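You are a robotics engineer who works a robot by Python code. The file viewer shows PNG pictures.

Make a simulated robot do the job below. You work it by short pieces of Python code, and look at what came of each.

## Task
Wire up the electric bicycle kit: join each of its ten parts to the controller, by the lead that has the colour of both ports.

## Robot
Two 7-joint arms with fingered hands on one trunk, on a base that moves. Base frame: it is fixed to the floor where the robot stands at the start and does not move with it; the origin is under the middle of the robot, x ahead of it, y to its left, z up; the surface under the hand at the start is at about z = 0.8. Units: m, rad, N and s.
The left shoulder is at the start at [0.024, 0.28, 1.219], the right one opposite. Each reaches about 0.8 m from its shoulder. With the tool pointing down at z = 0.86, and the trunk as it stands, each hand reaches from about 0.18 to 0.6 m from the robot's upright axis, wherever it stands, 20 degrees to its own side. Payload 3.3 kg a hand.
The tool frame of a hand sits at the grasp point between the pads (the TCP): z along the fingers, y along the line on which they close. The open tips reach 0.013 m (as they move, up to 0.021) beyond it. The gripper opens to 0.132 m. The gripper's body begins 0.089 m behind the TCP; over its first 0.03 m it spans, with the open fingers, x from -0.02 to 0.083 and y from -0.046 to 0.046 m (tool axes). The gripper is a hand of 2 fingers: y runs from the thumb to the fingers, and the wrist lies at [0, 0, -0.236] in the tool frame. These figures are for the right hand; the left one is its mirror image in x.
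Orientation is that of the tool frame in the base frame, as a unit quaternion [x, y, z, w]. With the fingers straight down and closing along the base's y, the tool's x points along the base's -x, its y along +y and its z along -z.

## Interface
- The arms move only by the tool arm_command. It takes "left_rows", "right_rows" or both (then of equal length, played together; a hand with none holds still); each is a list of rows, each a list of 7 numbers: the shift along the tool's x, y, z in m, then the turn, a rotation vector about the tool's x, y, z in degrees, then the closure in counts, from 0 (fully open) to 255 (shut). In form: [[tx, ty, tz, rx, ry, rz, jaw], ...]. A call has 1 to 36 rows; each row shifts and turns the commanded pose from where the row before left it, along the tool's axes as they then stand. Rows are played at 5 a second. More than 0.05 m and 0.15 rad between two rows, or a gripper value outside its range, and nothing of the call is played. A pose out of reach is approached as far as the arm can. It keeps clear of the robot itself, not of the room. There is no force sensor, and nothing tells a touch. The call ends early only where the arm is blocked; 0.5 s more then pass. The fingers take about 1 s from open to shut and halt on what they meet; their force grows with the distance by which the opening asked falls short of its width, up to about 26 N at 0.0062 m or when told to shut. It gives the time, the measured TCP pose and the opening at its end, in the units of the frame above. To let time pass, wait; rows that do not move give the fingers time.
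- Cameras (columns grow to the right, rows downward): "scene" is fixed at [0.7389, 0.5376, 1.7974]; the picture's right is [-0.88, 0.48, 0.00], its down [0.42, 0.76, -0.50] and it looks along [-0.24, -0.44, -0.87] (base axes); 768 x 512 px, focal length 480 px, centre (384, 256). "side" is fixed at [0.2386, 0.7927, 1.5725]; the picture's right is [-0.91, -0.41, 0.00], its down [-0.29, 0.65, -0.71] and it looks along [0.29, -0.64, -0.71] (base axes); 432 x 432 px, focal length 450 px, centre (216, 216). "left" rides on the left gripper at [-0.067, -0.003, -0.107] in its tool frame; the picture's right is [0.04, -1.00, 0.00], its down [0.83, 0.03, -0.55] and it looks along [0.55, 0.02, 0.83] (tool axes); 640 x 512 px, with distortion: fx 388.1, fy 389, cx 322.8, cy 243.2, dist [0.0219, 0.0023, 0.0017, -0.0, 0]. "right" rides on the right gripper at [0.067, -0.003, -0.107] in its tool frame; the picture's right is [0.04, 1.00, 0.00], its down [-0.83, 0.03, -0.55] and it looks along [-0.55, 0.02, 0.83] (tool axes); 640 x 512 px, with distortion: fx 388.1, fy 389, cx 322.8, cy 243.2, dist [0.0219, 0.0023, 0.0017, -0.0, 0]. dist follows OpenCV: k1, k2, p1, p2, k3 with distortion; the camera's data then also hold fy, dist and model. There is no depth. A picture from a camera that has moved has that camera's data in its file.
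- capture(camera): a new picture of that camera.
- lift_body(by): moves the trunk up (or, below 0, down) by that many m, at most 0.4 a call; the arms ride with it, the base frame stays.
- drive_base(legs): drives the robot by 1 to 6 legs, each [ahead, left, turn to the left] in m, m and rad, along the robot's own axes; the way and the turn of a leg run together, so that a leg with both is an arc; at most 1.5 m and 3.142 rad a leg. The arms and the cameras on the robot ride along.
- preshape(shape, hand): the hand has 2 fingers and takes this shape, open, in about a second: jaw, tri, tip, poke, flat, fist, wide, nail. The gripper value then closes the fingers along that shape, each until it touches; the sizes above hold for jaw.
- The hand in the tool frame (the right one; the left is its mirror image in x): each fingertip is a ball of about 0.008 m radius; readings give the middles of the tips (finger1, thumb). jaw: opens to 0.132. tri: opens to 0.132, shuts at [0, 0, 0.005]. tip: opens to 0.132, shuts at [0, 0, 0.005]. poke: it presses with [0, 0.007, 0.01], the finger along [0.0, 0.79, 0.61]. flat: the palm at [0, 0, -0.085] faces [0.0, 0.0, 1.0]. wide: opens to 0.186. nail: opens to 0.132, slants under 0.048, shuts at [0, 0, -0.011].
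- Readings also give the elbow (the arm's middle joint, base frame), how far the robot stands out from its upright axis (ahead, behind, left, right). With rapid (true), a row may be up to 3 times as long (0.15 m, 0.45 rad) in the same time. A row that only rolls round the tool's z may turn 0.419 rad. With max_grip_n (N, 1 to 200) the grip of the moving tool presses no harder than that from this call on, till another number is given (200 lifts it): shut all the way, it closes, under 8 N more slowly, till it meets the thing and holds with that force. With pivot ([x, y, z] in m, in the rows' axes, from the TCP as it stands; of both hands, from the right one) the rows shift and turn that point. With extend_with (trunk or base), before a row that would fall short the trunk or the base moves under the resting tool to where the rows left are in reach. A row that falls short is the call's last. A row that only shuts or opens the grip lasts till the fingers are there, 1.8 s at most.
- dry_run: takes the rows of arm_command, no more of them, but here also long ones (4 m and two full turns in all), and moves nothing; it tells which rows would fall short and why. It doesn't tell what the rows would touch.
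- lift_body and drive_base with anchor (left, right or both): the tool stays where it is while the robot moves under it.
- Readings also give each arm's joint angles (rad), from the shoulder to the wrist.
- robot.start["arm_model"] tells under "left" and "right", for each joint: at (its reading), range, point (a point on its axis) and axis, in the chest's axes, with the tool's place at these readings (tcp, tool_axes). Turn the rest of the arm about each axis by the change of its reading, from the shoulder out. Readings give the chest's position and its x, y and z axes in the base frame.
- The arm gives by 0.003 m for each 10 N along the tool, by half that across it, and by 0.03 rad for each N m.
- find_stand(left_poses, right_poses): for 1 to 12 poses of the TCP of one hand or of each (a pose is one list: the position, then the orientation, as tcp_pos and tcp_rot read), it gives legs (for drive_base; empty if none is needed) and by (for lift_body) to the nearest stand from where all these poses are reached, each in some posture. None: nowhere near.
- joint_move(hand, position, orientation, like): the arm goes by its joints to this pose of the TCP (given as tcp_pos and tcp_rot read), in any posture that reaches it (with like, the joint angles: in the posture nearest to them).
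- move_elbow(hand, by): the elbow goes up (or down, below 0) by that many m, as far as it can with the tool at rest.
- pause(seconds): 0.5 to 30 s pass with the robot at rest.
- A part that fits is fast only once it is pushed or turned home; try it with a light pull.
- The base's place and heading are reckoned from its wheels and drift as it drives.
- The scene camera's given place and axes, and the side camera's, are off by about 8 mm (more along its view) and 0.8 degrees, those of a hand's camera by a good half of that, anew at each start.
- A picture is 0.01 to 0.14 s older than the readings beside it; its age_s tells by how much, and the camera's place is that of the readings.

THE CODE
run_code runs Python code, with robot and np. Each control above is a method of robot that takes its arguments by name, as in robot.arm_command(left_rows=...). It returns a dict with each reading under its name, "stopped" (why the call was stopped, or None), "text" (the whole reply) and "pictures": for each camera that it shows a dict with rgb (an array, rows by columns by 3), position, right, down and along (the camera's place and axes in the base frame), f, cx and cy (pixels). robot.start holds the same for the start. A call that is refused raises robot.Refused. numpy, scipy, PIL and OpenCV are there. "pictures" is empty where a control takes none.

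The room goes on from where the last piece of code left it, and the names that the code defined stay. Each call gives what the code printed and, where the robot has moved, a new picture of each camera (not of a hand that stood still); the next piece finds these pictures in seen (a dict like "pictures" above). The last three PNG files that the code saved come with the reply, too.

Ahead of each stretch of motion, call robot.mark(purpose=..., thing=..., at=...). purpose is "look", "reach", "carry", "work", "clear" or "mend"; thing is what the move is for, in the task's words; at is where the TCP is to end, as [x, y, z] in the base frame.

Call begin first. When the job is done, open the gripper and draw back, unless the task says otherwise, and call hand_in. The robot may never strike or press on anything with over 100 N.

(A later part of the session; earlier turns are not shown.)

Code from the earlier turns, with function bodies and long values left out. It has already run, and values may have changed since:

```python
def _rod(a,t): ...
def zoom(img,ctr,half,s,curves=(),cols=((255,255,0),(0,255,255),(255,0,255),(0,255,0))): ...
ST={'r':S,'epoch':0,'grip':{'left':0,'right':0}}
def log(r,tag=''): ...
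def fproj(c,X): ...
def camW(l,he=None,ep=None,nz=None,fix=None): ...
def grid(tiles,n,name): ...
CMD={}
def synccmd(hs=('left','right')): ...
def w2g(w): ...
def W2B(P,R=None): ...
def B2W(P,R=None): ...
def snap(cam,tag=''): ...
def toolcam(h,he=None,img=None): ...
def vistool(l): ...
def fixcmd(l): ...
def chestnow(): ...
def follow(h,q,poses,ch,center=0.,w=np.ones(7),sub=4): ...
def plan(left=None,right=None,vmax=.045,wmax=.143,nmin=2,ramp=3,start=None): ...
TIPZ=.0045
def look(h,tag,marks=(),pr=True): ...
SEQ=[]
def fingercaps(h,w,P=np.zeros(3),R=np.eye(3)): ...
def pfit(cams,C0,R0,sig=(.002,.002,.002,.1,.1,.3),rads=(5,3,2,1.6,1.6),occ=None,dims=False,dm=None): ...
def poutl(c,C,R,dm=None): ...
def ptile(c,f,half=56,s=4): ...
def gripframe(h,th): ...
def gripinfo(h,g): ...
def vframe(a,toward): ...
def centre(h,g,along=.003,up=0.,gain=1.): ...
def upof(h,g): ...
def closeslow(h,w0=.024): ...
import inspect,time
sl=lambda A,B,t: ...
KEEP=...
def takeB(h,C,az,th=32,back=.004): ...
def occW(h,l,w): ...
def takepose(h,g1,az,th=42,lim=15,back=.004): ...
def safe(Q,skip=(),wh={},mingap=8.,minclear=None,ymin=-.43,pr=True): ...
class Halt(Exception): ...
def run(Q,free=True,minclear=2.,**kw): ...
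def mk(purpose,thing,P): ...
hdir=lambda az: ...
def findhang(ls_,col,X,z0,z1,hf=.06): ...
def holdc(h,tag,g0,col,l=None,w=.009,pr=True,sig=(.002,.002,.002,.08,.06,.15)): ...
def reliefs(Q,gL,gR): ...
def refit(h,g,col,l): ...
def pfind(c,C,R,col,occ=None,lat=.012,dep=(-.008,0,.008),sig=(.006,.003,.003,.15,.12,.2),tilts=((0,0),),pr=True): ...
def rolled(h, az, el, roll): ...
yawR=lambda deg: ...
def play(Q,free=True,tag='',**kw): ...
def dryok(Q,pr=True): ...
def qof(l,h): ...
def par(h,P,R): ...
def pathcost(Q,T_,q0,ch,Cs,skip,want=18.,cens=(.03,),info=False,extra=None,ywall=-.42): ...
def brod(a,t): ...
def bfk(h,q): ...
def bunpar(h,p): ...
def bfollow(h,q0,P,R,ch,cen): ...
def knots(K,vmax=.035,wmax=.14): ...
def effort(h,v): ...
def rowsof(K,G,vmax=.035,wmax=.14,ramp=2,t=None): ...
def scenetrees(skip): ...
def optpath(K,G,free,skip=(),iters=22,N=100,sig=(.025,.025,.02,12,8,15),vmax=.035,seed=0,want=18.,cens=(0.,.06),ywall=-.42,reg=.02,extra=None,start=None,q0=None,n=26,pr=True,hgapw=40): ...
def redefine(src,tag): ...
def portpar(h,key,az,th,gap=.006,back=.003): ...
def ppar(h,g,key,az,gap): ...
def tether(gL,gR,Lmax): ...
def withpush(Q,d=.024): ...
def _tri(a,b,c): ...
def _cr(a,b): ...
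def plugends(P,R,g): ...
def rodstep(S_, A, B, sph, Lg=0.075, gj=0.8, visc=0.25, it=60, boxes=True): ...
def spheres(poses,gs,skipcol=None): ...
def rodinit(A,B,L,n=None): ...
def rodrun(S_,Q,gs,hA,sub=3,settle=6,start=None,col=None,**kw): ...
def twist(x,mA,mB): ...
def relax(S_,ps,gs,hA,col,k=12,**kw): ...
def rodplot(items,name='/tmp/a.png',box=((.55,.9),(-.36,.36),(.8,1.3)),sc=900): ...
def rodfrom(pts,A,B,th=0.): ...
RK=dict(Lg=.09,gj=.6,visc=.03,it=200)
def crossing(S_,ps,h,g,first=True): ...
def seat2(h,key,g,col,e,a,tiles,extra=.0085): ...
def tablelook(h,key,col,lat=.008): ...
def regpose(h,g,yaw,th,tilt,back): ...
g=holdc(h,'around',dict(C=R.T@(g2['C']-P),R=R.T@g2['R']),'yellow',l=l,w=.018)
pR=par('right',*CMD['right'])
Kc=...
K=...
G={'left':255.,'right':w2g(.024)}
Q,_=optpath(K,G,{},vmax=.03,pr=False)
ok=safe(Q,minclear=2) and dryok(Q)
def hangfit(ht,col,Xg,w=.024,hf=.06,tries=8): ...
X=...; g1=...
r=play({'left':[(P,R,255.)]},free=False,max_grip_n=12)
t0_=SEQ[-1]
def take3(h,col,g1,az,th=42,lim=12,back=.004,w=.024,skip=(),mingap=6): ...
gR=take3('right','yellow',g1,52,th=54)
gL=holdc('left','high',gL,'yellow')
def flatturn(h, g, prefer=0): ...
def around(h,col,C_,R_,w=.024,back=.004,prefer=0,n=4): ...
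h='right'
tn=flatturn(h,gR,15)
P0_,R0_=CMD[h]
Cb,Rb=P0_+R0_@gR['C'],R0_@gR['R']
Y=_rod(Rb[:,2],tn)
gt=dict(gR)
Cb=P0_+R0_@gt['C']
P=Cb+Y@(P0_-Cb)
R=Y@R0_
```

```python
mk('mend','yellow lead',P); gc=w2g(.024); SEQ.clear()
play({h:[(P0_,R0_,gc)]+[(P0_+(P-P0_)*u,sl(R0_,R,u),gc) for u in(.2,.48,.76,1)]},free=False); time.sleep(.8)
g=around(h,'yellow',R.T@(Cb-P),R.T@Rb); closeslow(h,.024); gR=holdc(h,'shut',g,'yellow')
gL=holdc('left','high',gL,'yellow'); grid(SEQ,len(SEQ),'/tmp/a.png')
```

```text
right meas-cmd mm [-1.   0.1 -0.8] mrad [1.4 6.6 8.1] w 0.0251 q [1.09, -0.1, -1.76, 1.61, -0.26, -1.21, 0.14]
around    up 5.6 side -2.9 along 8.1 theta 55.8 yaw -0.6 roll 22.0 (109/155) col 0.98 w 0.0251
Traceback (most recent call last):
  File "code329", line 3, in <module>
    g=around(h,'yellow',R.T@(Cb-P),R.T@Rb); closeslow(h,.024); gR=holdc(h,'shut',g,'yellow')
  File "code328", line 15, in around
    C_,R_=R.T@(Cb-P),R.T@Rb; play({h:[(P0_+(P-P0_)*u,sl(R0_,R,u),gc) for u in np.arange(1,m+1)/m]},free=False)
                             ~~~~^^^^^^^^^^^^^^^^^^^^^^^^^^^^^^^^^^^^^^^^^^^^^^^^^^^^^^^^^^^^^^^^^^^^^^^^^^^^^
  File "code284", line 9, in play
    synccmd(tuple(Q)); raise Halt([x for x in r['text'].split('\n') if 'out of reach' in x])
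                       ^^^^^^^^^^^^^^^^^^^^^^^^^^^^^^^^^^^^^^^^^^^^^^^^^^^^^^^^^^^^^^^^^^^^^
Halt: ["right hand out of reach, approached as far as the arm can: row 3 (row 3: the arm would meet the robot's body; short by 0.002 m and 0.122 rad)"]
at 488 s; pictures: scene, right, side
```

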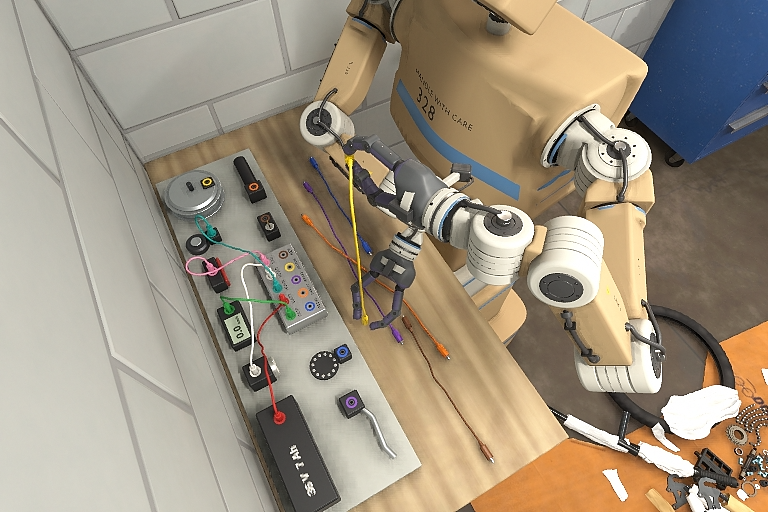

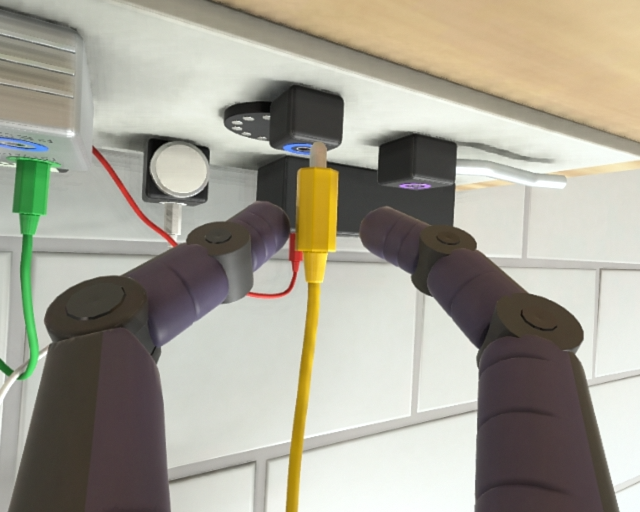

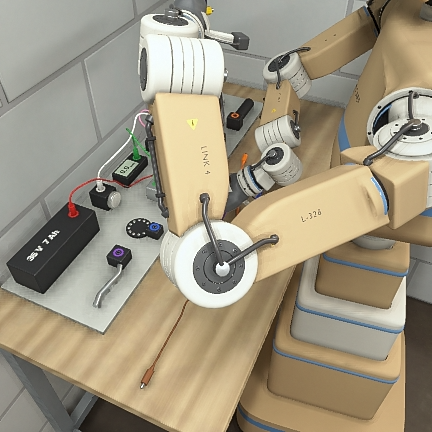

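```python
print(np.round(par('right',*CMD['right']),3),ST['r']['right_joint angles']); prev=SEQ[0]; SEQ.clear()
q=snap('right','around'); tc=toolcam('right',img=q['c']['rgb']); Fr=gripframe('right',55)
for ro in(0,15,30):
    g=pfind(tc,np.array([0,-.003,TIPZ])+Fr[:,2]*.007,Fr@_rod(np.array([0,0,1.]),np.radians(ro)),'yellow',occ=fingercaps('right',.024),lat=.007,dep=(-.008,-.004,0,.004,.008),pr=False); g=holdc('right','around',g,'yellow',l=q,w=.024)
gL=holdc('left','high',gL,'yellow')
z=zoom(q['c']['rgb'],(318,212),(36,60),3).astype(float); z=np.clip((z-120)*2.5,0,255).astype(np.uint8)
grid([prev]+SEQ+[z],6,'/tmp/a.png')
```

```text
[  0.585   0.194   0.883  27.085  34.156 180.674] [1.011, -0.234, -1.749, 1.489, -0.209, -1.435, 0.192]
around    up 0.9 side -4.7 along 5.2 theta 54.7 yaw -0.3 roll 18.0 (95/141) col 0.99 w 0.0251
around    up 0.9 side -4.7 along 5.2 theta 54.7 yaw -0.3 roll 18.0 (95/141) col 0.99 w 0.0251
around    up 0.9 side -4.7 along 5.2 theta 54.7 yaw -0.3 roll 18.0 (95/141) col 0.99 w 0.0251
high      up -3.3 side 1.2 along 6.7 theta 40.0 yaw 3.4 roll -1.3 (55/94) col 0.90 w 0.0107
at 494 s; pictures: a.png
```

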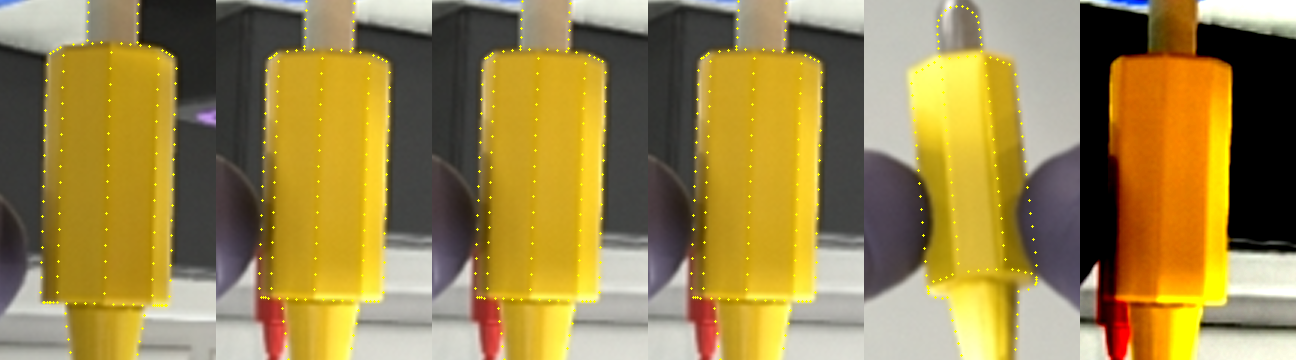

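```python
h='right'; P0_,R0_=CMD[h]; Cb,Rb=P0_+R0_@g['C'],R0_@g['R']; P,R=centre(h,g,.004); P=P+R0_@[0,-.0005,0]; Y=yawR(16); Pc=P.copy(); P=Cb+Y@(P-Cb); R=Y@R0_; gc=w2g(.024); SEQ.clear()
r=play({h:[(Pc,R0_,gc),((P+Pc)/2,sl(R0_,R,.5),gc),(P,R,gc),(P,R,w2g(.02)),(P,R,w2g(.016)),(P,R,w2g(.012)),(P,R,255.),(P+[0,0,.012],R,255.),(P+[.002,-.004,.03],R,255.)]},free=False,max_grip_n=12)
qr=snap('right','shut'); ql=look('left','high',pr=False)
gR=None
for ro in(0,22):
    k=holdc('right','shut',dict(C=np.array([0,-.0005,TIPZ])+Fr[:,2]*.004,R=Fr@_rod(np.array([0,0,1.]),np.radians(ro))),'yellow',l=qr)
    if gR is None or k['good']>gR['good']: gR=k
gL=holdc('left','high',refit('left',gL,'yellow',ql),'yellow',l=ql); grid(SEQ,len(SEQ),'/tmp/a.png')
```

```text
right meas-cmd mm [-0.  -0.8 -0.3] mrad [ 3.5 -5.2  0.6] w 0.0 q [1.12, -0.03, -1.67, 1.73, -0.4, -1.21, 0.18]
shut      up 1.6 side -0.6 along 6.0 theta 57.6 yaw -0.2 roll -0.0 (27/46) col -0.40 w 0.0
shut      up 0.8 side 0.1 along 6.4 theta 56.3 yaw -2.5 roll 16.7 (27/60) col -0.40 w 0.0
high      up -3.6 side 1.0 along 6.7 theta 52.7 yaw 3.2 roll 3.3 (80/111) col 0.87 w 0.0095
at 501 s; pictures: scene, right, side, a.png
```

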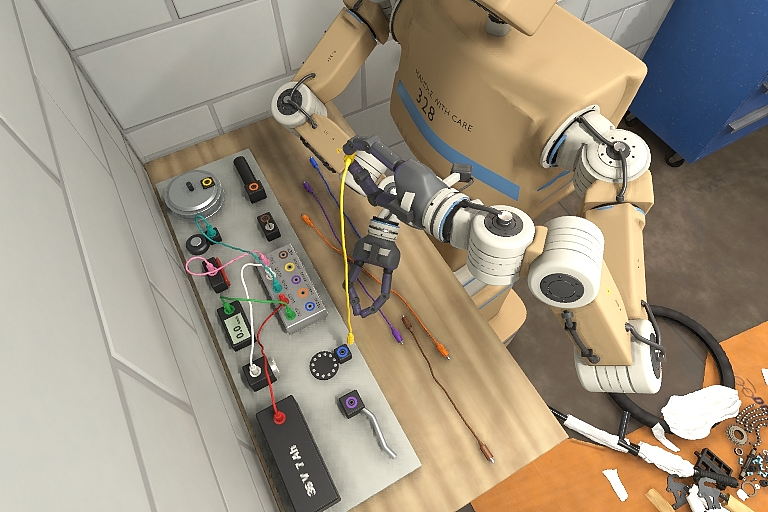

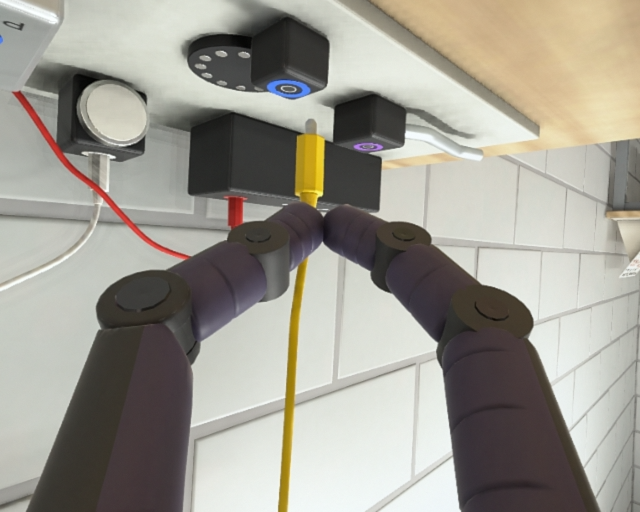

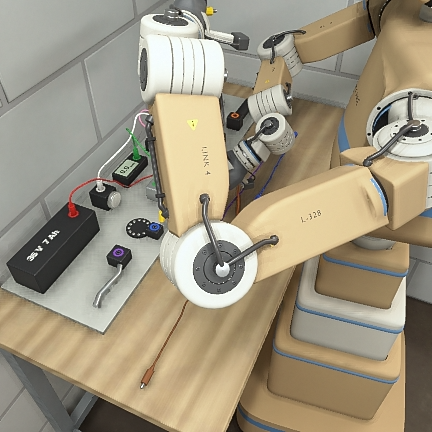

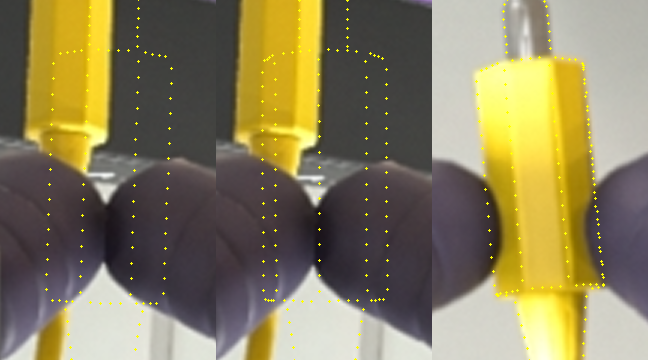

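```python
def stablehang(h,g,azexit,pitch=14.):
    # tool orientation in which the cord leaves toward azexit, 'pitch' below level, at the lowest point of its swivel
    e=hdir(azexit)*np.cos(np.radians(pitch))-[0,0,np.sin(np.radians(pitch))]; up=hdir(azexit)*np.sin(np.radians(pitch))+[0,0,np.cos(np.radians(pitch))]
    a=g['R'][:,2]*[1,0,1]; a/=np.linalg.norm(a); y=np.array([0,1.,0]); ys=np.sign(rolled(h,0,0,90)[2,1])
    return np.array([-e,ys*up,np.cross(-e,ys*up)]).T@np.array([a,y,np.cross(a,y)])
KEEP['stablehang']=stablehang
P0_,R0_=CMD['left']; ex=-R0_@gL['R'][:,2]; print('exit now',np.round(ex,2),np.degrees(np.arctan2(ex[1],ex[0])))
ls=[snap('scene'),snap('side'),look('right','v',pr=False)]; X=findhang(ls,'yellow',[.62,.22],.85,.9,.04); reach=np.linalg.norm((X-P0_)[:2]); print(reach)
azx=62; Rn=stablehang('left',gL,azx,12); Pn=np.r_[np.array([.595,.19])-hdir(azx)[:2]*(reach-.004),P0_[2]+.006]; pn=par('left',Pn,Rn); print(np.round(par('left',P0_,R0_),3),np.round(pn,3))
pR=par('right',*CMD['right'])
K={'left':np.array([(par('left',P0_,R0_)*.7+pn*.3),pn]),'right':np.array([[.56,.158,.902,48,36,180],[.552,.138,.882,52,36,180]])}
Q,_=optpath(K,{'left':255.,'right':w2g(.024)},{},vmax=.012,pr=False); print(len(Q['left']))
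if safe(Q,minclear=2) and dryok(Q):
    mk('mend','yellow lead',Q['right'][-1][0]); play(Q,max_grip_n=14); SEQ.clear(); time.sleep(1.5)
    g1,X=hangfit('right','yellow',np.array([.595,.19,.875]),hf=.04); l=look('left','high',pr=False); gL=holdc('left','high',refit('left',gL,'yellow',l),'yellow',l=l); grid([ptile(g1['c'],g1,(36,60),3),SEQ[-1]],2,'/tmp/a.png')
```

```text
exit now [0.59 0.79 0.15] 53.07192465793942
yellow hangs at [0.612 0.188 0.876] score 20.7 views 3
0.07136184765904895
[  0.557   0.142   1.3   -73.434  10.577  96.615] [  0.563   0.131   1.306 -64.715  -7.242  80.406]
8
left n8 margin 0.23(q4) end [0.97, 0.82, -0.34, 2.29, -0.69, 0.1, 1.86] elbow y 0.51..0.52 z>1.12 clear ((314.0, 'wall', 'fball'), 7)
right n8 margin 0.38(q2) end [1.16, 0.14, -1.86, 1.92, -0.2, -1.1, 0.08] elbow y -0.25..-0.20 z>1.07 clear ((61.0, 'blue_L', 'cam'), 7)
arm gap 0.207 hand gap ((224.3, 'tmid', 'wrist'), 0)
left meas-cmd mm [ 6.3 -1.  -4.6] mrad [-0.6  7.6 -0. ] w 0.0107 q [0.95, 0.78, -0.3, 2.29, -0.74, 0.08, 1.85]
right meas-cmd mm [1.5 0.3 0. ] mrad [ 2.7 -6.4  0.9] w 0.0245 q [1.21, 0.13, -1.91, 1.94, -0.18, -1.12, 0.13]
yellow hangs at [0.599 0.161 0.903] score 15.8 views 2
yellow hangs at [0.599 0.161 0.903] score 15.8 views 2
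yellow C [0.5978 0.1652 0.9072] axis [-0.04  0.05 -1.  ] 54/94 col 0.01
high      up -2.1 side 0.7 along 6.0 theta 62.8 yaw 3.4 roll 2.8 (73/112) col 0.43 w 0.0107
at 510 s; pictures: scene, right, left, side, a.png
```

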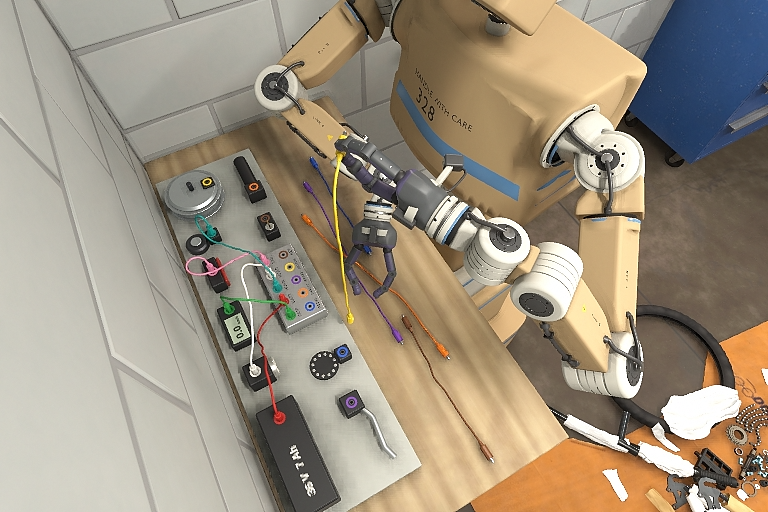

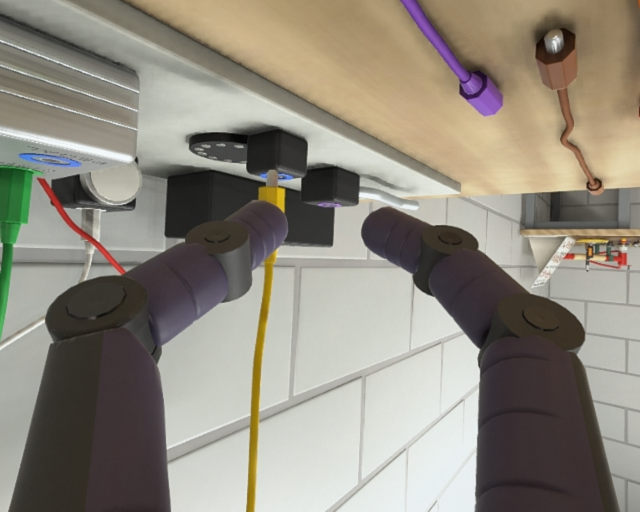

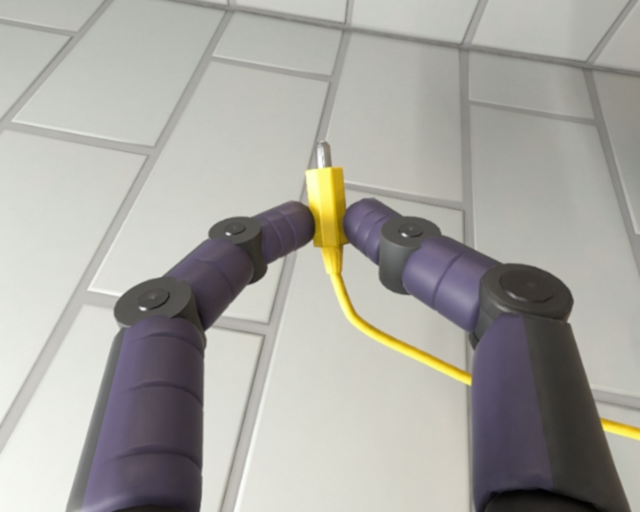

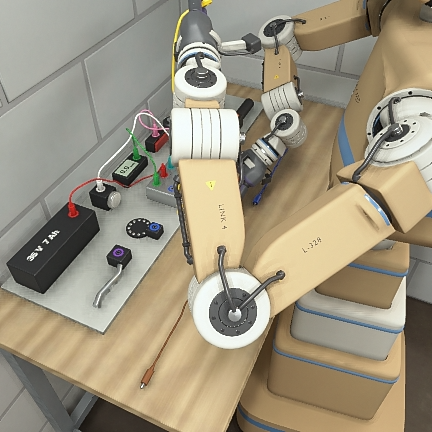

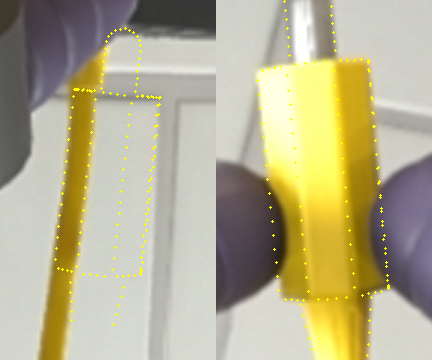

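```python
ls=[snap('scene'),look('right','v',pr=False)]; c=camW(ls[1]); cs_=camW(ls[0])
def triang(cs,uvs,X0):
    from scipy.optimize import least_squares
    r=least_squares(lambda X:np.concatenate([(fproj(c_,X)-u)*((X-c_['position'])@c_['along'])/c_['f']*1e3 for c_,u in zip(cs,uvs)]),X0,x_scale=.01); return r.x,np.round(r.fun,1)
KEEP['triang']=triang
X=findhang(ls,'yellow',[.61,.18],.855,.885,.03)
g1=pfind(c,X,vframe([0,0,-1.],X-c['position']),'yellow',occ=occW('right',ls[1],.024),lat=.007,dep=(-.004,0,.004),sig=(.0025,.003,.003,.08,.12,.2))
print(triang([cs_,c],[(351,319),(271,207)],X))
l=look('left','high',pr=False); gL=holdc('left','high',refit('left',gL,'yellow',l),'yellow',l=l)
grid([ptile(c,g1,(36,60),3),SEQ[-1],zoom(cs_['rgb'],(351,319),(12,20),9,[[fproj(cs_,g1['C'])]])],3,'/tmp/a.png')
```

```text
yellow hangs at [0.584 0.145 0.868] score 7.0 views 1
yellow C [0.5798 0.1457 0.8716] axis [-0.06  0.01 -1.  ] 31/62 col -0.29
(array([0.61044206, 0.17355696, 0.86685776]), array([-1.5, -0.5,  1.5, -0.2]))
high      up -2.3 side 0.7 along 6.0 theta 62.6 yaw 3.3 roll 3.5 (74/111) col 0.45 w 0.0107
at 510 s; pictures: a.png
```

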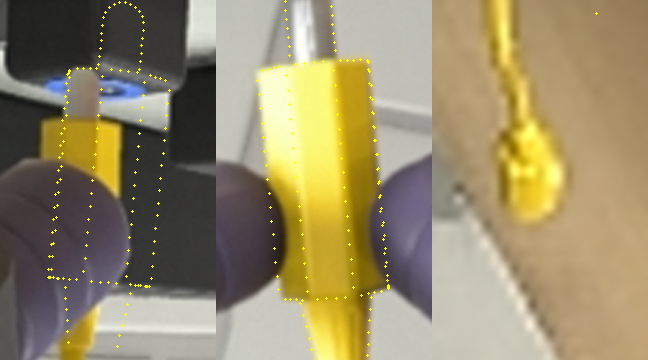

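```python
X=np.array([.609,.172,.867]); g1=pfind(c,X,vframe([0,0,-1.],X-c['position']),'yellow',occ=occW('right',ls[1],.024),lat=.004,dep=(-.006,0,.006),sig=(.003,.003,.003,.05,.06,.2))
if g1['cs']<.4: g1=dict(C=X,R=vframe([0,0,-1.],hdir(52)))
def take4(h,col,g1,az,th=52,back=.004,w=.024,prefer=0,grip=200):
    l=look(h,'dangle',pr=False); fixcmd(l); Pa,Ra=W2B(*takeB(h,g1['C'],az,th,back)); d=hdir(az); P,R=CMD[h]; gc=w2g(w); keys=[(Pa,Ra,gc)]
    if (Pa-P)@d>.024: keys=[(Pa-d*.02,Ra,gc)]+keys
    Q=plan(**{h:keys},vmax=.014,ramp=1)
    if not dryok(Q): raise Halt('dry')
    mk('reach',col+' lead',Pa); run(Q,free=False,pr=False); SEQ.clear(); C,Rp=W2B(g1['C'],g1['R'])
    g=around(h,col,Ra.T@(C-Pa),Ra.T@Rp,w,back,prefer); P,R=CMD[h]
    play({h:[(P,R,w2g(x)) for x in(.02,.0165,.013,.009)]+[(P,R,255.)]},free=False,max_grip_n=grip); return holdc(h,'shut',g,col)
KEEP['take4']=take4
gR=take4('right','yellow',g1,52,th=54,prefer=-6)
grid(SEQ,len(SEQ),'/tmp/a.png')
```

```text
yellow C [0.6114 0.172  0.8712] axis [ 0.03  0.04 -1.  ] 53/60 col 0.97
right vis-cmd mm [-1.1 -1.1  1.5] mrad [-1.8 -4.2  1.8]
right meas-cmd mm [-0.2  0.6 -1.6] mrad [ 2.   1.2 -0.3] w 0.0245 q [1.22, 0.07, -1.83, 1.67, -0.26, -0.89, 0.13]
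around    up 0.9 side -2.2 along 5.6 theta 53.8 yaw -2.2 roll 7.3 (106/151) col 0.97 w 0.0245
right meas-cmd mm [-0.5  0.4 -1.5] mrad [ 2.   1.2 -0.3] w 0.0002 q [1.22, 0.07, -1.84, 1.67, -0.26, -0.89, 0.13]
shut      up -1.8 side -0.0 along 4.5 theta 53.0 yaw -2.9 roll 19.2 (41/79) col 0.49 w 0.0002
at 515 s; pictures: scene, right, side, a.png
```

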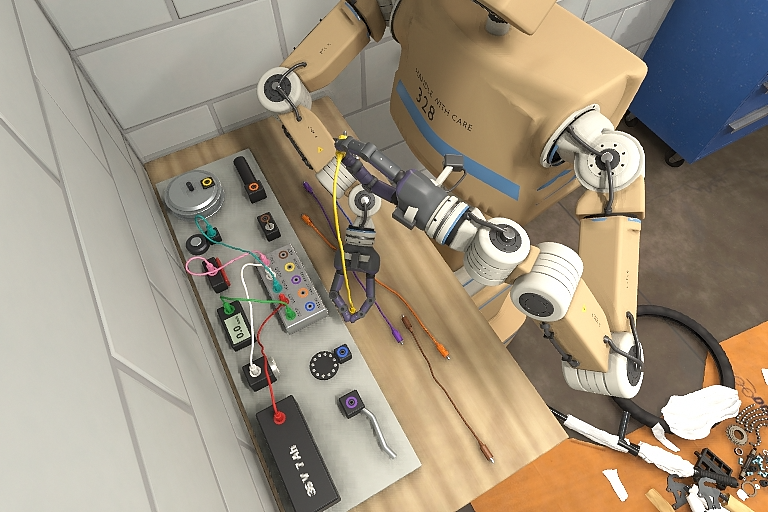

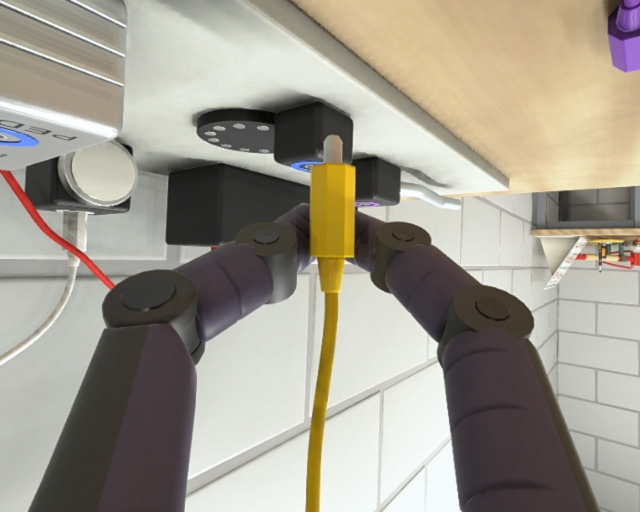

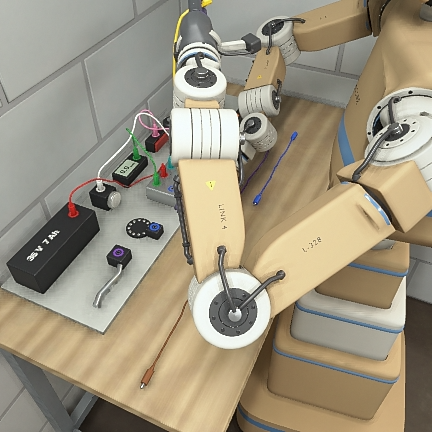

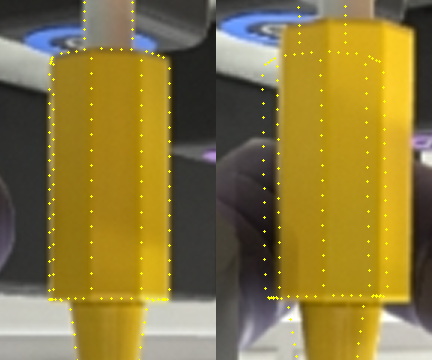

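```python
def quick(h,col,g,w=.024):
    r=robot.capture(camera=h); tc=toolcam(h,img=r['pictures'][h]['rgb']); occ=fingercaps(h,w)
    k=pfit([tc],g['C'],g['R'],(.004,.004,.004,.05,.04,.15),rads=(7,4,2.5,1.6),occ=occ); k['tc']=tc; return k
KEEP['quick']=quick
h='right'; P,R=CMD[h]; gc=w2g(.024); mk('mend','yellow lead',P)
play({h:[(P,R,w2g(.012)),(P,R,gc)]},free=False); time.sleep(1.)
q=snap(h,'around'); tc=toolcam(h,img=q['c']['rgb']); Fr=gripframe(h,54); SEQ.clear()
g=pfind(tc,np.array([0,0,TIPZ])+Fr@[.006,0,.005],Fr,'yellow',occ=fingercaps(h,.024),lat=.008,dep=(-.01,-.005,0,.005,.01),pr=False); g=holdc(h,'around',g,'yellow',l=q,w=.024)
for i in range(4):
    t0=time.time(); g=quick(h,'yellow',g); print('%.2f s'%(time.time()-t0),gripinfo(h,g)); time.sleep(.6)
SEQ.append(ptile(g['tc'],g,(36,60),3))
l=look('left','high',pr=False); gL=holdc('left','high',refit('left',gL,'yellow',l),'yellow',l=l); grid(SEQ,len(SEQ),'/tmp/a.png')
```

```text
right meas-cmd mm [-0.5  0.4 -1.5] mrad [ 2.   1.2 -0.3] w 0.0262 q [1.22, 0.07, -1.84, 1.67, -0.26, -0.89, 0.13]
around    up 9.7 side -2.4 along 4.5 theta 55.4 yaw -1.3 roll 6.2 (91/145) col 0.97 w 0.0262
2.05 s up 9.7 side -2.4 along 4.5 theta 55.5 yaw -1.3 roll 6.3 (87/145)
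0.98 s up 9.8 side -2.4 along 4.5 theta 55.4 yaw -1.3 roll 6.2 (88/145)
1.07 s up 9.8 side -2.4 along 4.5 theta 55.4 yaw -1.3 roll 6.1 (89/145)
0.94 s up 9.8 side -2.4 along 4.5 theta 55.4 yaw -1.3 roll 6.1 (88/145)
high      up -2.4 side 0.7 along 6.0 theta 62.8 yaw 2.9 roll 2.8 (74/111) col 0.48 w 0.0107
at 517 s; pictures: scene, right, side, a.png
```

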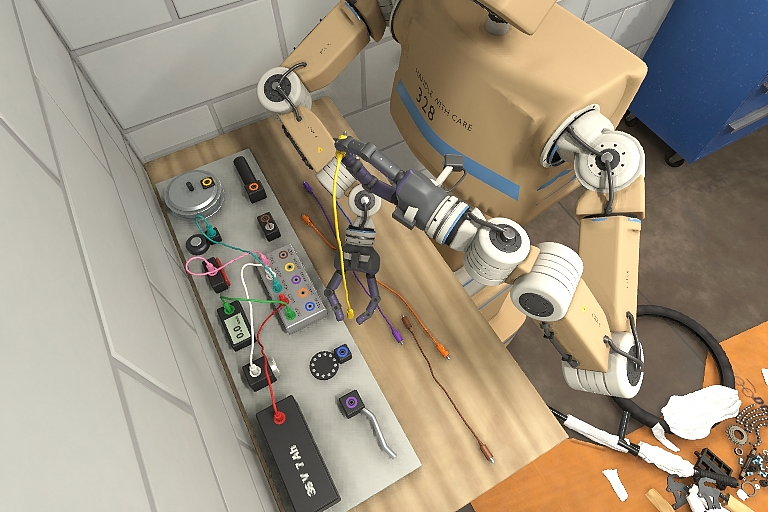

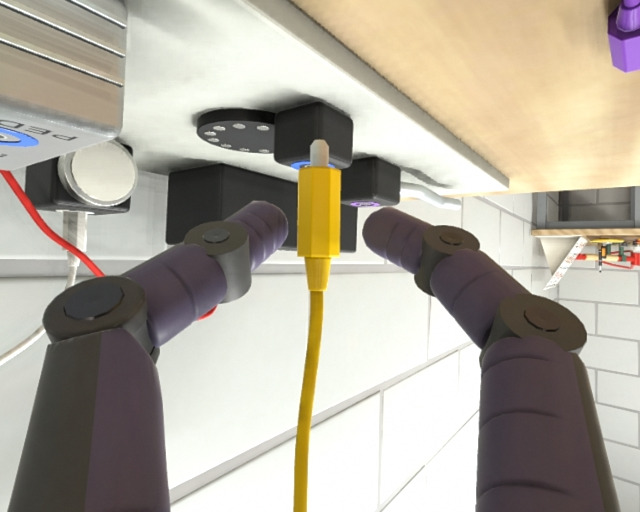

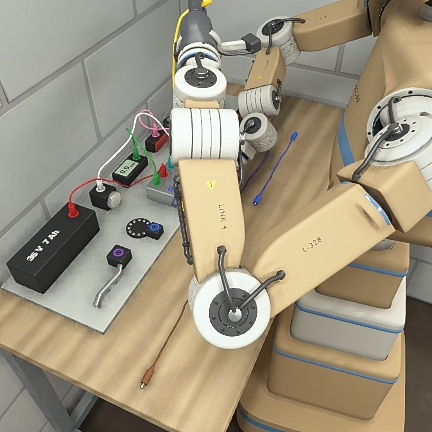

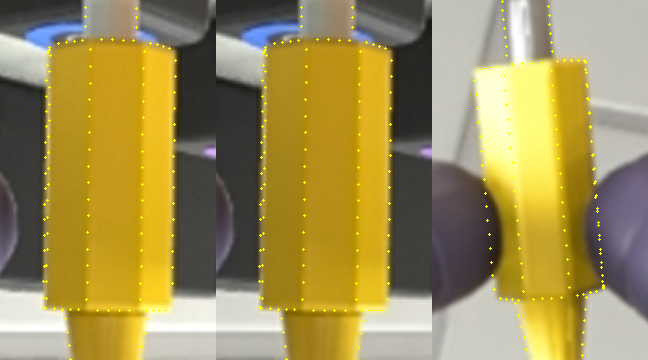

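```python
def wait(s): r=robot.pause(seconds=s); log(r,'pause')
KEEP['wait']=wait
for s_ in(2.5,.55,.5):
    wait(s_); g=quick(h,'yellow',g); print(ST['r']['t'],gripinfo(h,g))
gL=holdc('left','high',gL,'yellow')
```

```text
519.5 up 8.3 side -4.4 along 4.1 theta 54.1 yaw -1.6 roll -0.3 (76/117)
520.1 up 7.9 side -4.6 along 4.1 theta 54.2 yaw -1.7 roll 6.1 (85/145)
520.6 up 7.8 side -4.6 along 4.2 theta 54.3 yaw -1.7 roll 6.3 (85/145)
high      up -2.5 side 0.7 along 6.0 theta 62.9 yaw 2.9 roll 2.2 (70/110) col 0.47 w 0.0107
at 521 s; pictures: scene, side
```

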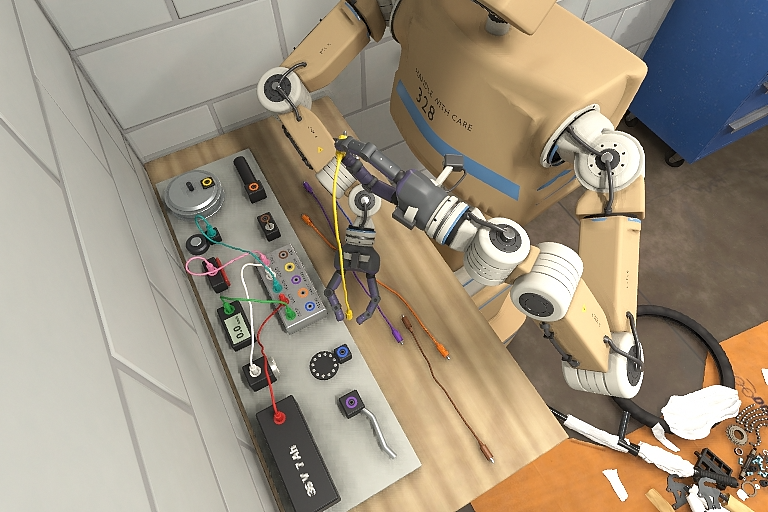

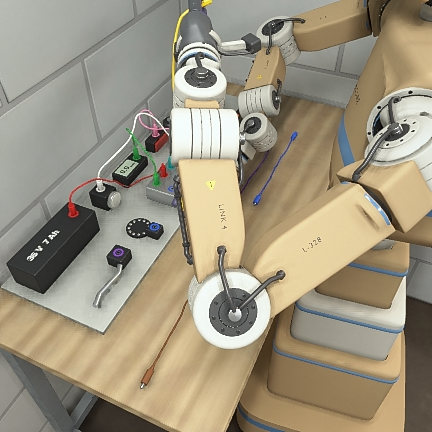

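```python
l=look('right','x',pr=False); P,R=vistool(l); imgs=[snap('scene') for i in range(6)]; cs_=camW(imgs[0]); im=np.mean([x['c']['rgb'].astype(float) for x in imgs],0).astype(np.uint8)
ft=np.array(ST['r']['right_fingertips']); Cw=P+R@g['C']; ring=lambda X,r_:fproj(cs_,X+r_*(np.cos(np.linspace(0,6.28,30))[:,None]*cs_['right']+np.sin(np.linspace(0,6.28,30))[:,None]*cs_['down']))
ctr=fproj(cs_,P); t1=zoom(im,ctr,26,14); t2=zoom(im,ctr,26,14,[poutl(cs_,Cw,R@g['R'])[::2],np.vstack([ring(P+R@f,.008) for f in ft])]); grid([t1,t2],2,'/tmp/a.png'); print(ft)
```

```text
[[ 0.0002  0.0209  0.0052]
 [ 0.0001 -0.0215  0.0032]]
at 521 s; pictures: a.png
```

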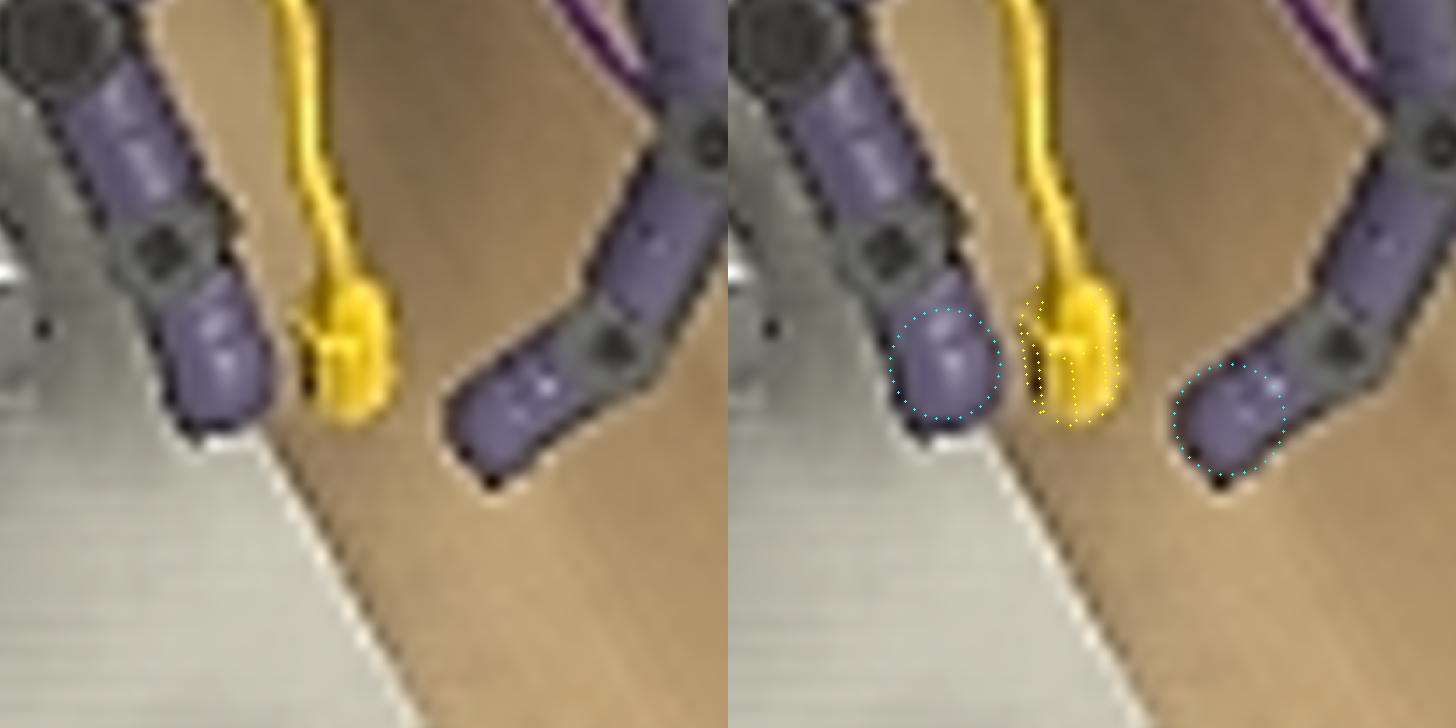

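```python
def settleclose(h,col,g,w=.024,back=.004,up=-.0006,n=4):
    gc=w2g(w)
    for it in range(n):
        ft=np.array(ST['r'][h+'_fingertips']); dy=g['C'][1]-ft[:,1].mean(); al=(g['C']-[0,0,TIPZ])@g['R'][:,2]
        if it and abs(upof(h,g)-up)<.0011 and abs(dy)<.0013 and .0015<al<.0065: break
        if it==n-1: raise Halt('not centred')
        P0_,R0_=CMD[h]; P,R=centre(h,g,back,up); P=P-R@[0,ft[:,1].mean(),0]; g=dict(g,C=g['C']-R.T@(P-P0_))
        if np.linalg.norm(P-P0_)>.0009: play({h:[(P0_+(P-P0_)*.7,R,gc),(P,R,gc)]},free=False)
        else: wait(.5); g['C']=g['C']+R.T@(P-P0_)
        g=quick(h,col,g,w); print('track',gripinfo(h,g))
    P,R=CMD[h]; play({h:[(P,R,w2g(x)) for x in(.02,.0165,.013,.009)]+[(P,R,255.)]},free=False,max_grip_n=10); return holdc(h,'shut',g,col)
KEEP['settleclose']=settleclose
SEQ.clear(); mk('reach','yellow lead',CMD[h][0]); gR=settleclose('right','yellow',g); grid(SEQ,1,'/tmp/a.png'); print(ST['r']['right_fingertips'])
```

```text
right meas-cmd mm [-0.4  2.5 -1.2] mrad [ 2.   1.2 -0.3] w 0.0262 q [1.22, 0.1, -1.84, 1.71, -0.24, -0.9, 0.13]
track up -0.3 side -0.4 along 4.3 theta 54.3 yaw -1.9 roll 6.8 (107/146)
right meas-cmd mm [-0.4  2.7 -1.3] mrad [ 2.   1.2 -0.3] w 0.0136 q [1.22, 0.1, -1.84, 1.71, -0.24, -0.9, 0.13]
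shut      up -0.2 side -0.5 along 4.1 theta 53.9 yaw -0.6 roll 2.0 (88/126) col 0.98 w 0.0136
[[-0.0001, 0.0113, 0.0033], [0.0002, -0.0131, 0.0035]]
at 523 s; pictures: scene, right, side, a.png
```

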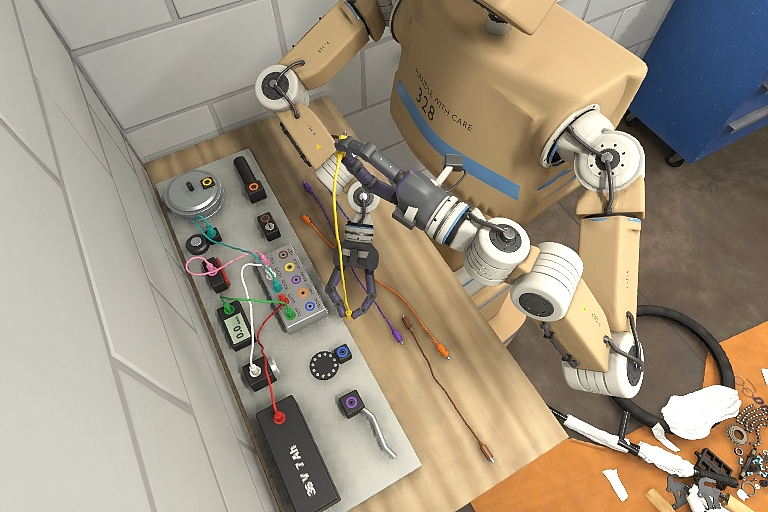

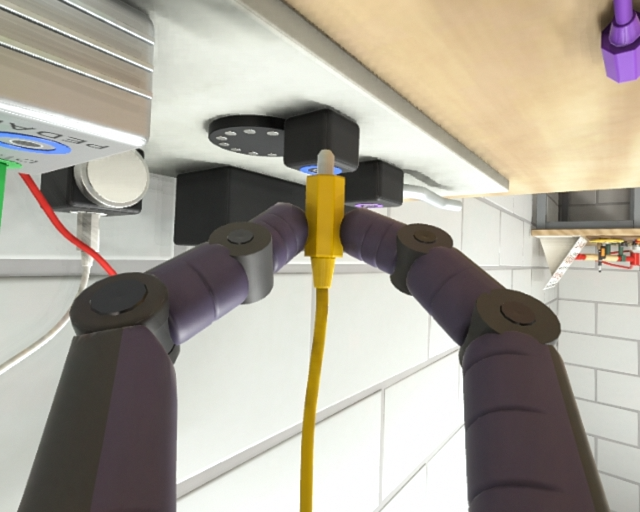

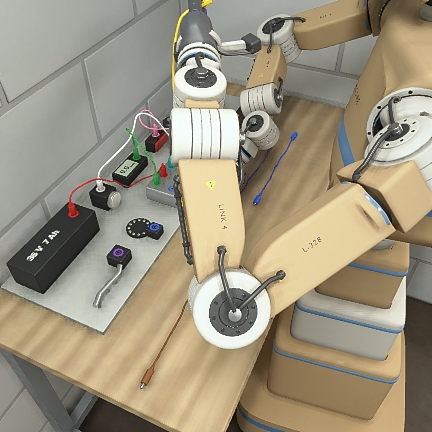

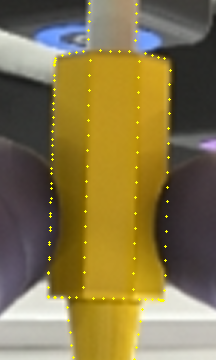

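```python
synccmd(); pL=par('left',*CMD['left']); pR=par('right',*CMD['right']); gs={'left':gL,'right':gR}; print(np.round(pL,3),np.round(pR,3))
eR=ppar('right',gR,'p_yellow',-10,.007); eL=ppar('left',gL,'c_yellow',-22,.008); print(np.round(eR,3),np.round(eL,3))
KL=np.array([[.565,.125,1.275,-63,5,100],[.572,.10,1.20,-62,20,140],[.595,.075,1.09,-56,30,183],[.615,.04,.99,-45,36,203],[.655,0,.925,-27,29,187],eL])
KR=np.array([[.612,.13,.915,48,36,180],[.642,.019,.93,31,33,181],[.694,-.147,.944,9,39,179],[.732,-.257,.94,2,40,180],eR+[-.004,.004,.03,0,0,0],eR])
G={'left':255.,'right':255.}
fr={'left':[(0,(.005,.005,.005,6,5,5)),(1,(.01,.01,.01,8,6,6)),(2,(.008,.01,.01,6,5,4)),(3,(.006,.006,.006,5,4,3))],'right':[(1,(.01,.012,.008,10,8,8)),(2,(.01,.012,.01,10,8,8)),(3,(.01,.01,.01,8,6,5))]}
Q,Kb=optpath({'left':KL,'right':KR},G,fr,skip=('motorport','c_yellow'),iters=14,vmax=.03,reg=.06,want=12,extra=tether(gL,gR,.37))
a,b=reliefs(Q,gL,gR); print(np.round(np.linalg.norm(a-b,axis=1),2))
def rodstart(hA,gs,col,L,**kw):
    hB='left' if hA=='right' else 'right'; ps={h:(*B2W(*CMD[h]),.014) for h in CMD}; A=plugends(*ps[hA][:2],gs[hA]); B=plugends(*ps[hB][:2],gs[hB])
    S_=relax(rodinit(A,B,L or np.linalg.norm(A[0]-B[0])+.02),ps,gs,hA,col,**{**RK,**kw,'gj':0.}); S_['th']=0.; return S_
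KEEP['rodstart']=rodstart
out=[]
for kw in(dict(),dict(Lg=.065,gj=1.5)):
    H=rodrun(rodstart('left',gs,'yellow',.418,**kw),Q,gs,'left',col='yellow',sub=3,**{**RK,**kw}); print([crossing(s_,p_,'left',gL) for s_,p_ in H[::2]],H[-1][0]['th']); out+=[(*H[12],None),(*H[-1],None)]
rodplot(out,box=((.5,.85),(-.4,.22),(.8,1.2)),sc=700)
print(np.round(follow('right',np.array(ST['r']['right_joint angles']),Q['right'],chestnow(),.02)[::3],2))
```

```text
[  0.57    0.129   1.301 -64.666  -7.089  79.996] [  0.607   0.163   0.876  52.075  35.954 179.847]
[  0.75   -0.317   0.898  -9.561  36.119 179.255] [  0.665  -0.006   0.891 -20.508  27.106 183.273]
left end q [0.92, 0.14, -1.77, 1.69, 0.52, -1.08, -0.66] elbow [0.42, 0.32, 1.03] min y 0.324 margin 0.34
   clearance 26.7 (mid 54.8) body 0.074
right end q [0.07, 0.33, -0.15, 2.03, 0.35, -1.18, -1.35] elbow [0.32, -0.36, 0.94] min y -0.391 margin 0.34
   clearance 21.6 (mid 47.0) body 0.058
   gap 163 {'leftlen': 3.5, 'rightlen': 2.9, 't': 2.2}
cost 12.7 -> 8.9 14 s
left [[0.565, 0.126, 1.275, -66.0, 5.0, 100.0], [0.575, 0.101, 1.2, -64.0, 21.0, 138.0], [0.596, 0.076, 1.089, -55.0, 32.0, 182.0], [0.615, 0.039, 0.991, -42.0, 32.0, 202.0], [0.655, 0.0, 0.925, -27.0, 29.0, 187.0], [0.665, -0.006, 0.891, -21.0, 27.0, 183.0]]
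right [[0.612, 0.13, 0.915, 48.0, 36.0, 180.0], [0.643, 0.016, 0.93, 24.0, 29.0, 180.0], [0.691, -0.146, 0.945, 6.0, 41.0, 180.0], [0.734, -0.253, 0.94, -0.0, 41.0, 180.0], [0.746, -0.313, 0.928, -10.0, 36.0, 179.0], [0.75, -0.317, 0.898, -10.0, 36.0, 179.0]]
[0.4  0.38 0.36 0.35 0.33 0.32 0.31 0.29 0.28 0.27 0.27 0.27 0.27 0.27 0.28 0.29 0.3  0.31 0.32 0.32 0.32 0.32 0.32 0.32]
[[], [], [], [], [], [], [], [], [], [], [], [], []] -3.4602743942129788
[[], [], [], [], [], [], [], [], [], [], [(79, 18)], [], []] -1.9640286021792672
[[ 1.22  0.1  -1.82  1.71 -0.28 -0.9   0.14  0.    0.54 -0.24  1.11]
 [ 1.22  0.19 -1.67  1.88 -0.52 -1.03  0.28  0.    0.54 -0.27  1.11]
 [ 1.23  0.29 -1.77  2.03 -0.37 -1.32  0.36  0.    0.54 -0.29  1.11]
 [ 1.14  0.44 -1.71  2.15 -0.3  -1.52  0.32  0.    0.53 -0.34  1.1 ]
 [ 0.61  0.56 -1.04  2.24 -0.01 -1.58 -0.46  0.    0.44 -0.39  1.01]
 [ 0.31  0.49 -0.59  2.24  0.25 -1.55 -1.03  0.    0.38 -0.38  0.97]
 [ 0.17  0.24 -0.15  2.16  0.33 -1.46 -1.52  0.    0.35 -0.33  0.94]
 [ 0.12  0.41 -0.22  2.11  0.44 -1.3  -1.34  0.    0.34 -0.38  0.95]]
at 523 s; pictures: a.png
```

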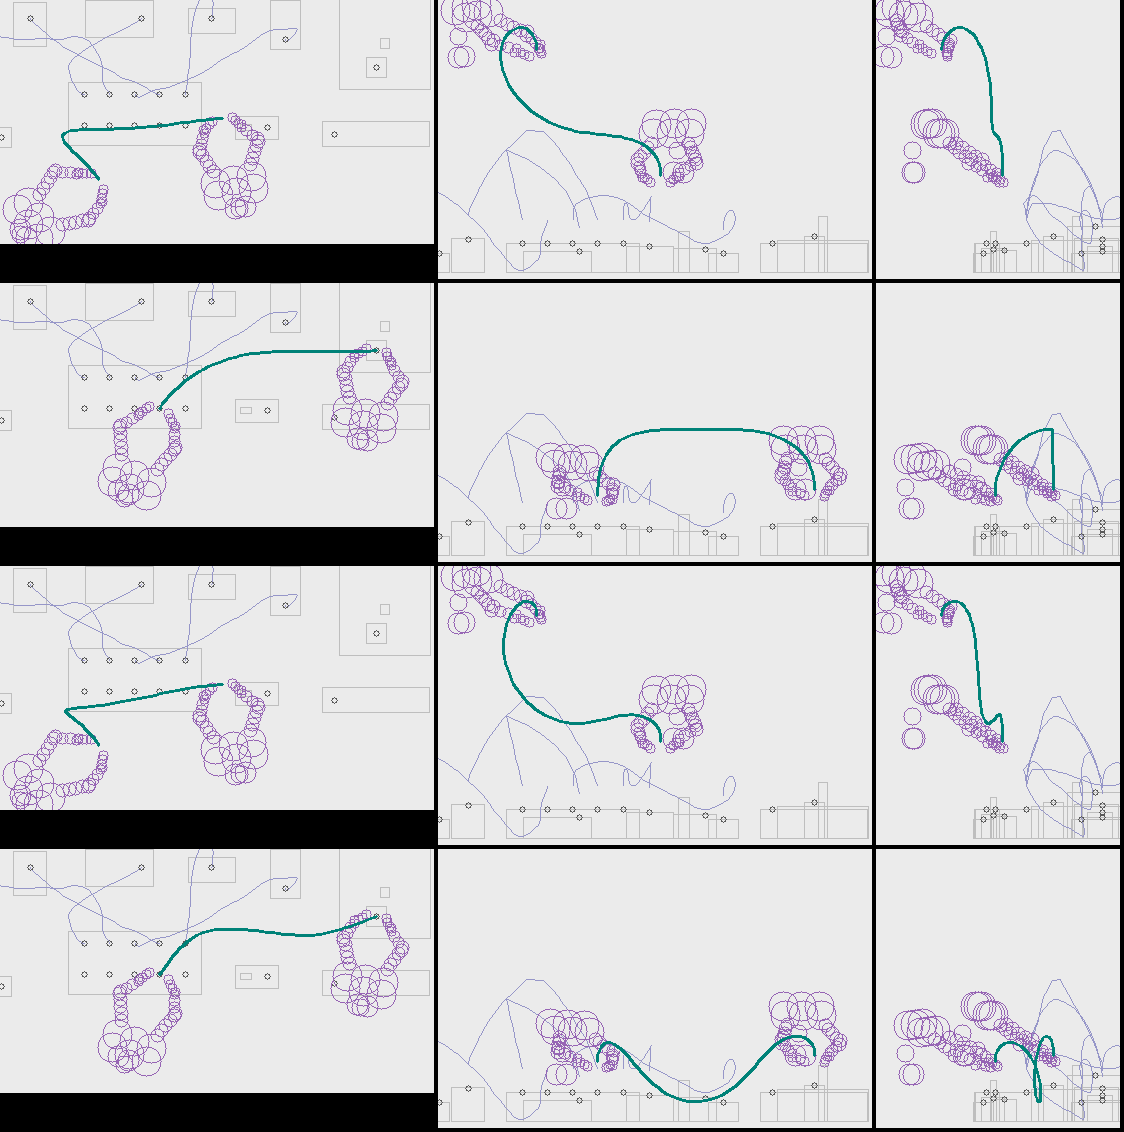

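```python
ok=safe(Q,minclear=2) and dryok(withpush(Q)); n1=14
if ok:
    mk('carry','yellow lead',Q['right'][-1][0]); r=play({h:Q[h][:n1] for h in Q},max_grip_n=20); print(r['right_elbow'],np.round(par('right',*CMD['right']),2),np.round(par('left',*CMD['left']),2))
    SEQ.clear(); l=look('left','mid',pr=False); gL=holdc('left','mid',refit('left',gL,'yellow',l),'yellow',l=l); gR=holdc('right','mid',gR,'yellow')
    print(np.round(follow('right',np.array(r['right_joint angles']),Q['right'][n1:],chestnow(),.02)[::2],2))
```

```text
left n24 margin 0.25(q4) end [0.91, 0.14, -1.75, 1.69, 0.53, -1.08, -0.68] elbow y 0.32..0.51 z>1.03 clear ((28.1, 'ctrl', 'fball'), 23)
right n24 margin 0.26(q4) end [0.07, 0.34, -0.15, 2.03, 0.35, -1.18, -1.34] elbow y -0.39..-0.24 z>0.94 clear ((19.7, 'axle', 'tnail'), 23)
arm gap 0.168 hand gap ((164.8, 'fnail', 'palm'), 12)
left meas-cmd mm [-0.3 -0.7  0.1] mrad [6.5 7.7 1.1] w 0.0106 q [1.29, 0.62, -0.86, 2.27, -1.19, -0.27, 0.37]
right meas-cmd mm [-0.6 -2.5 -2. ] mrad [ 1.8 -1.  -3.3] w 0.0126 q [0.49, 0.56, -0.88, 2.27, 0.06, -1.6, -0.63]
[0.4207, -0.3911, 0.9937] [  0.68  -0.13   0.94   7.78  40.15 180.18] [  0.59   0.08   1.1  -56.23  31.54 177.73]
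mid       up -3.2 side 0.7 along 5.7 theta 64.6 yaw 1.5 roll 3.3 (79/113) col 0.94 w 0.0106
mid       up -0.0 side 0.1 along 3.9 theta 53.6 yaw -0.5 roll 1.3 (90/112) col 0.99 w 0.0126
[[ 0.4   0.52 -0.73  2.25  0.15 -1.58 -0.83  0.    0.4  -0.39  0.98]
 [ 0.23  0.39 -0.41  2.22  0.28 -1.52 -1.23  0.    0.37 -0.36  0.96]
 [ 0.17  0.24 -0.15  2.16  0.31 -1.46 -1.5   0.    0.35 -0.33  0.94]
 [ 0.13  0.4  -0.22  2.13  0.4  -1.35 -1.34  0.    0.34 -0.38  0.95]
 [ 0.09  0.38 -0.18  2.06  0.36 -1.23 -1.31  0.    0.33 -0.37  0.95]]
at 527 s; pictures: scene, right, left, side
```

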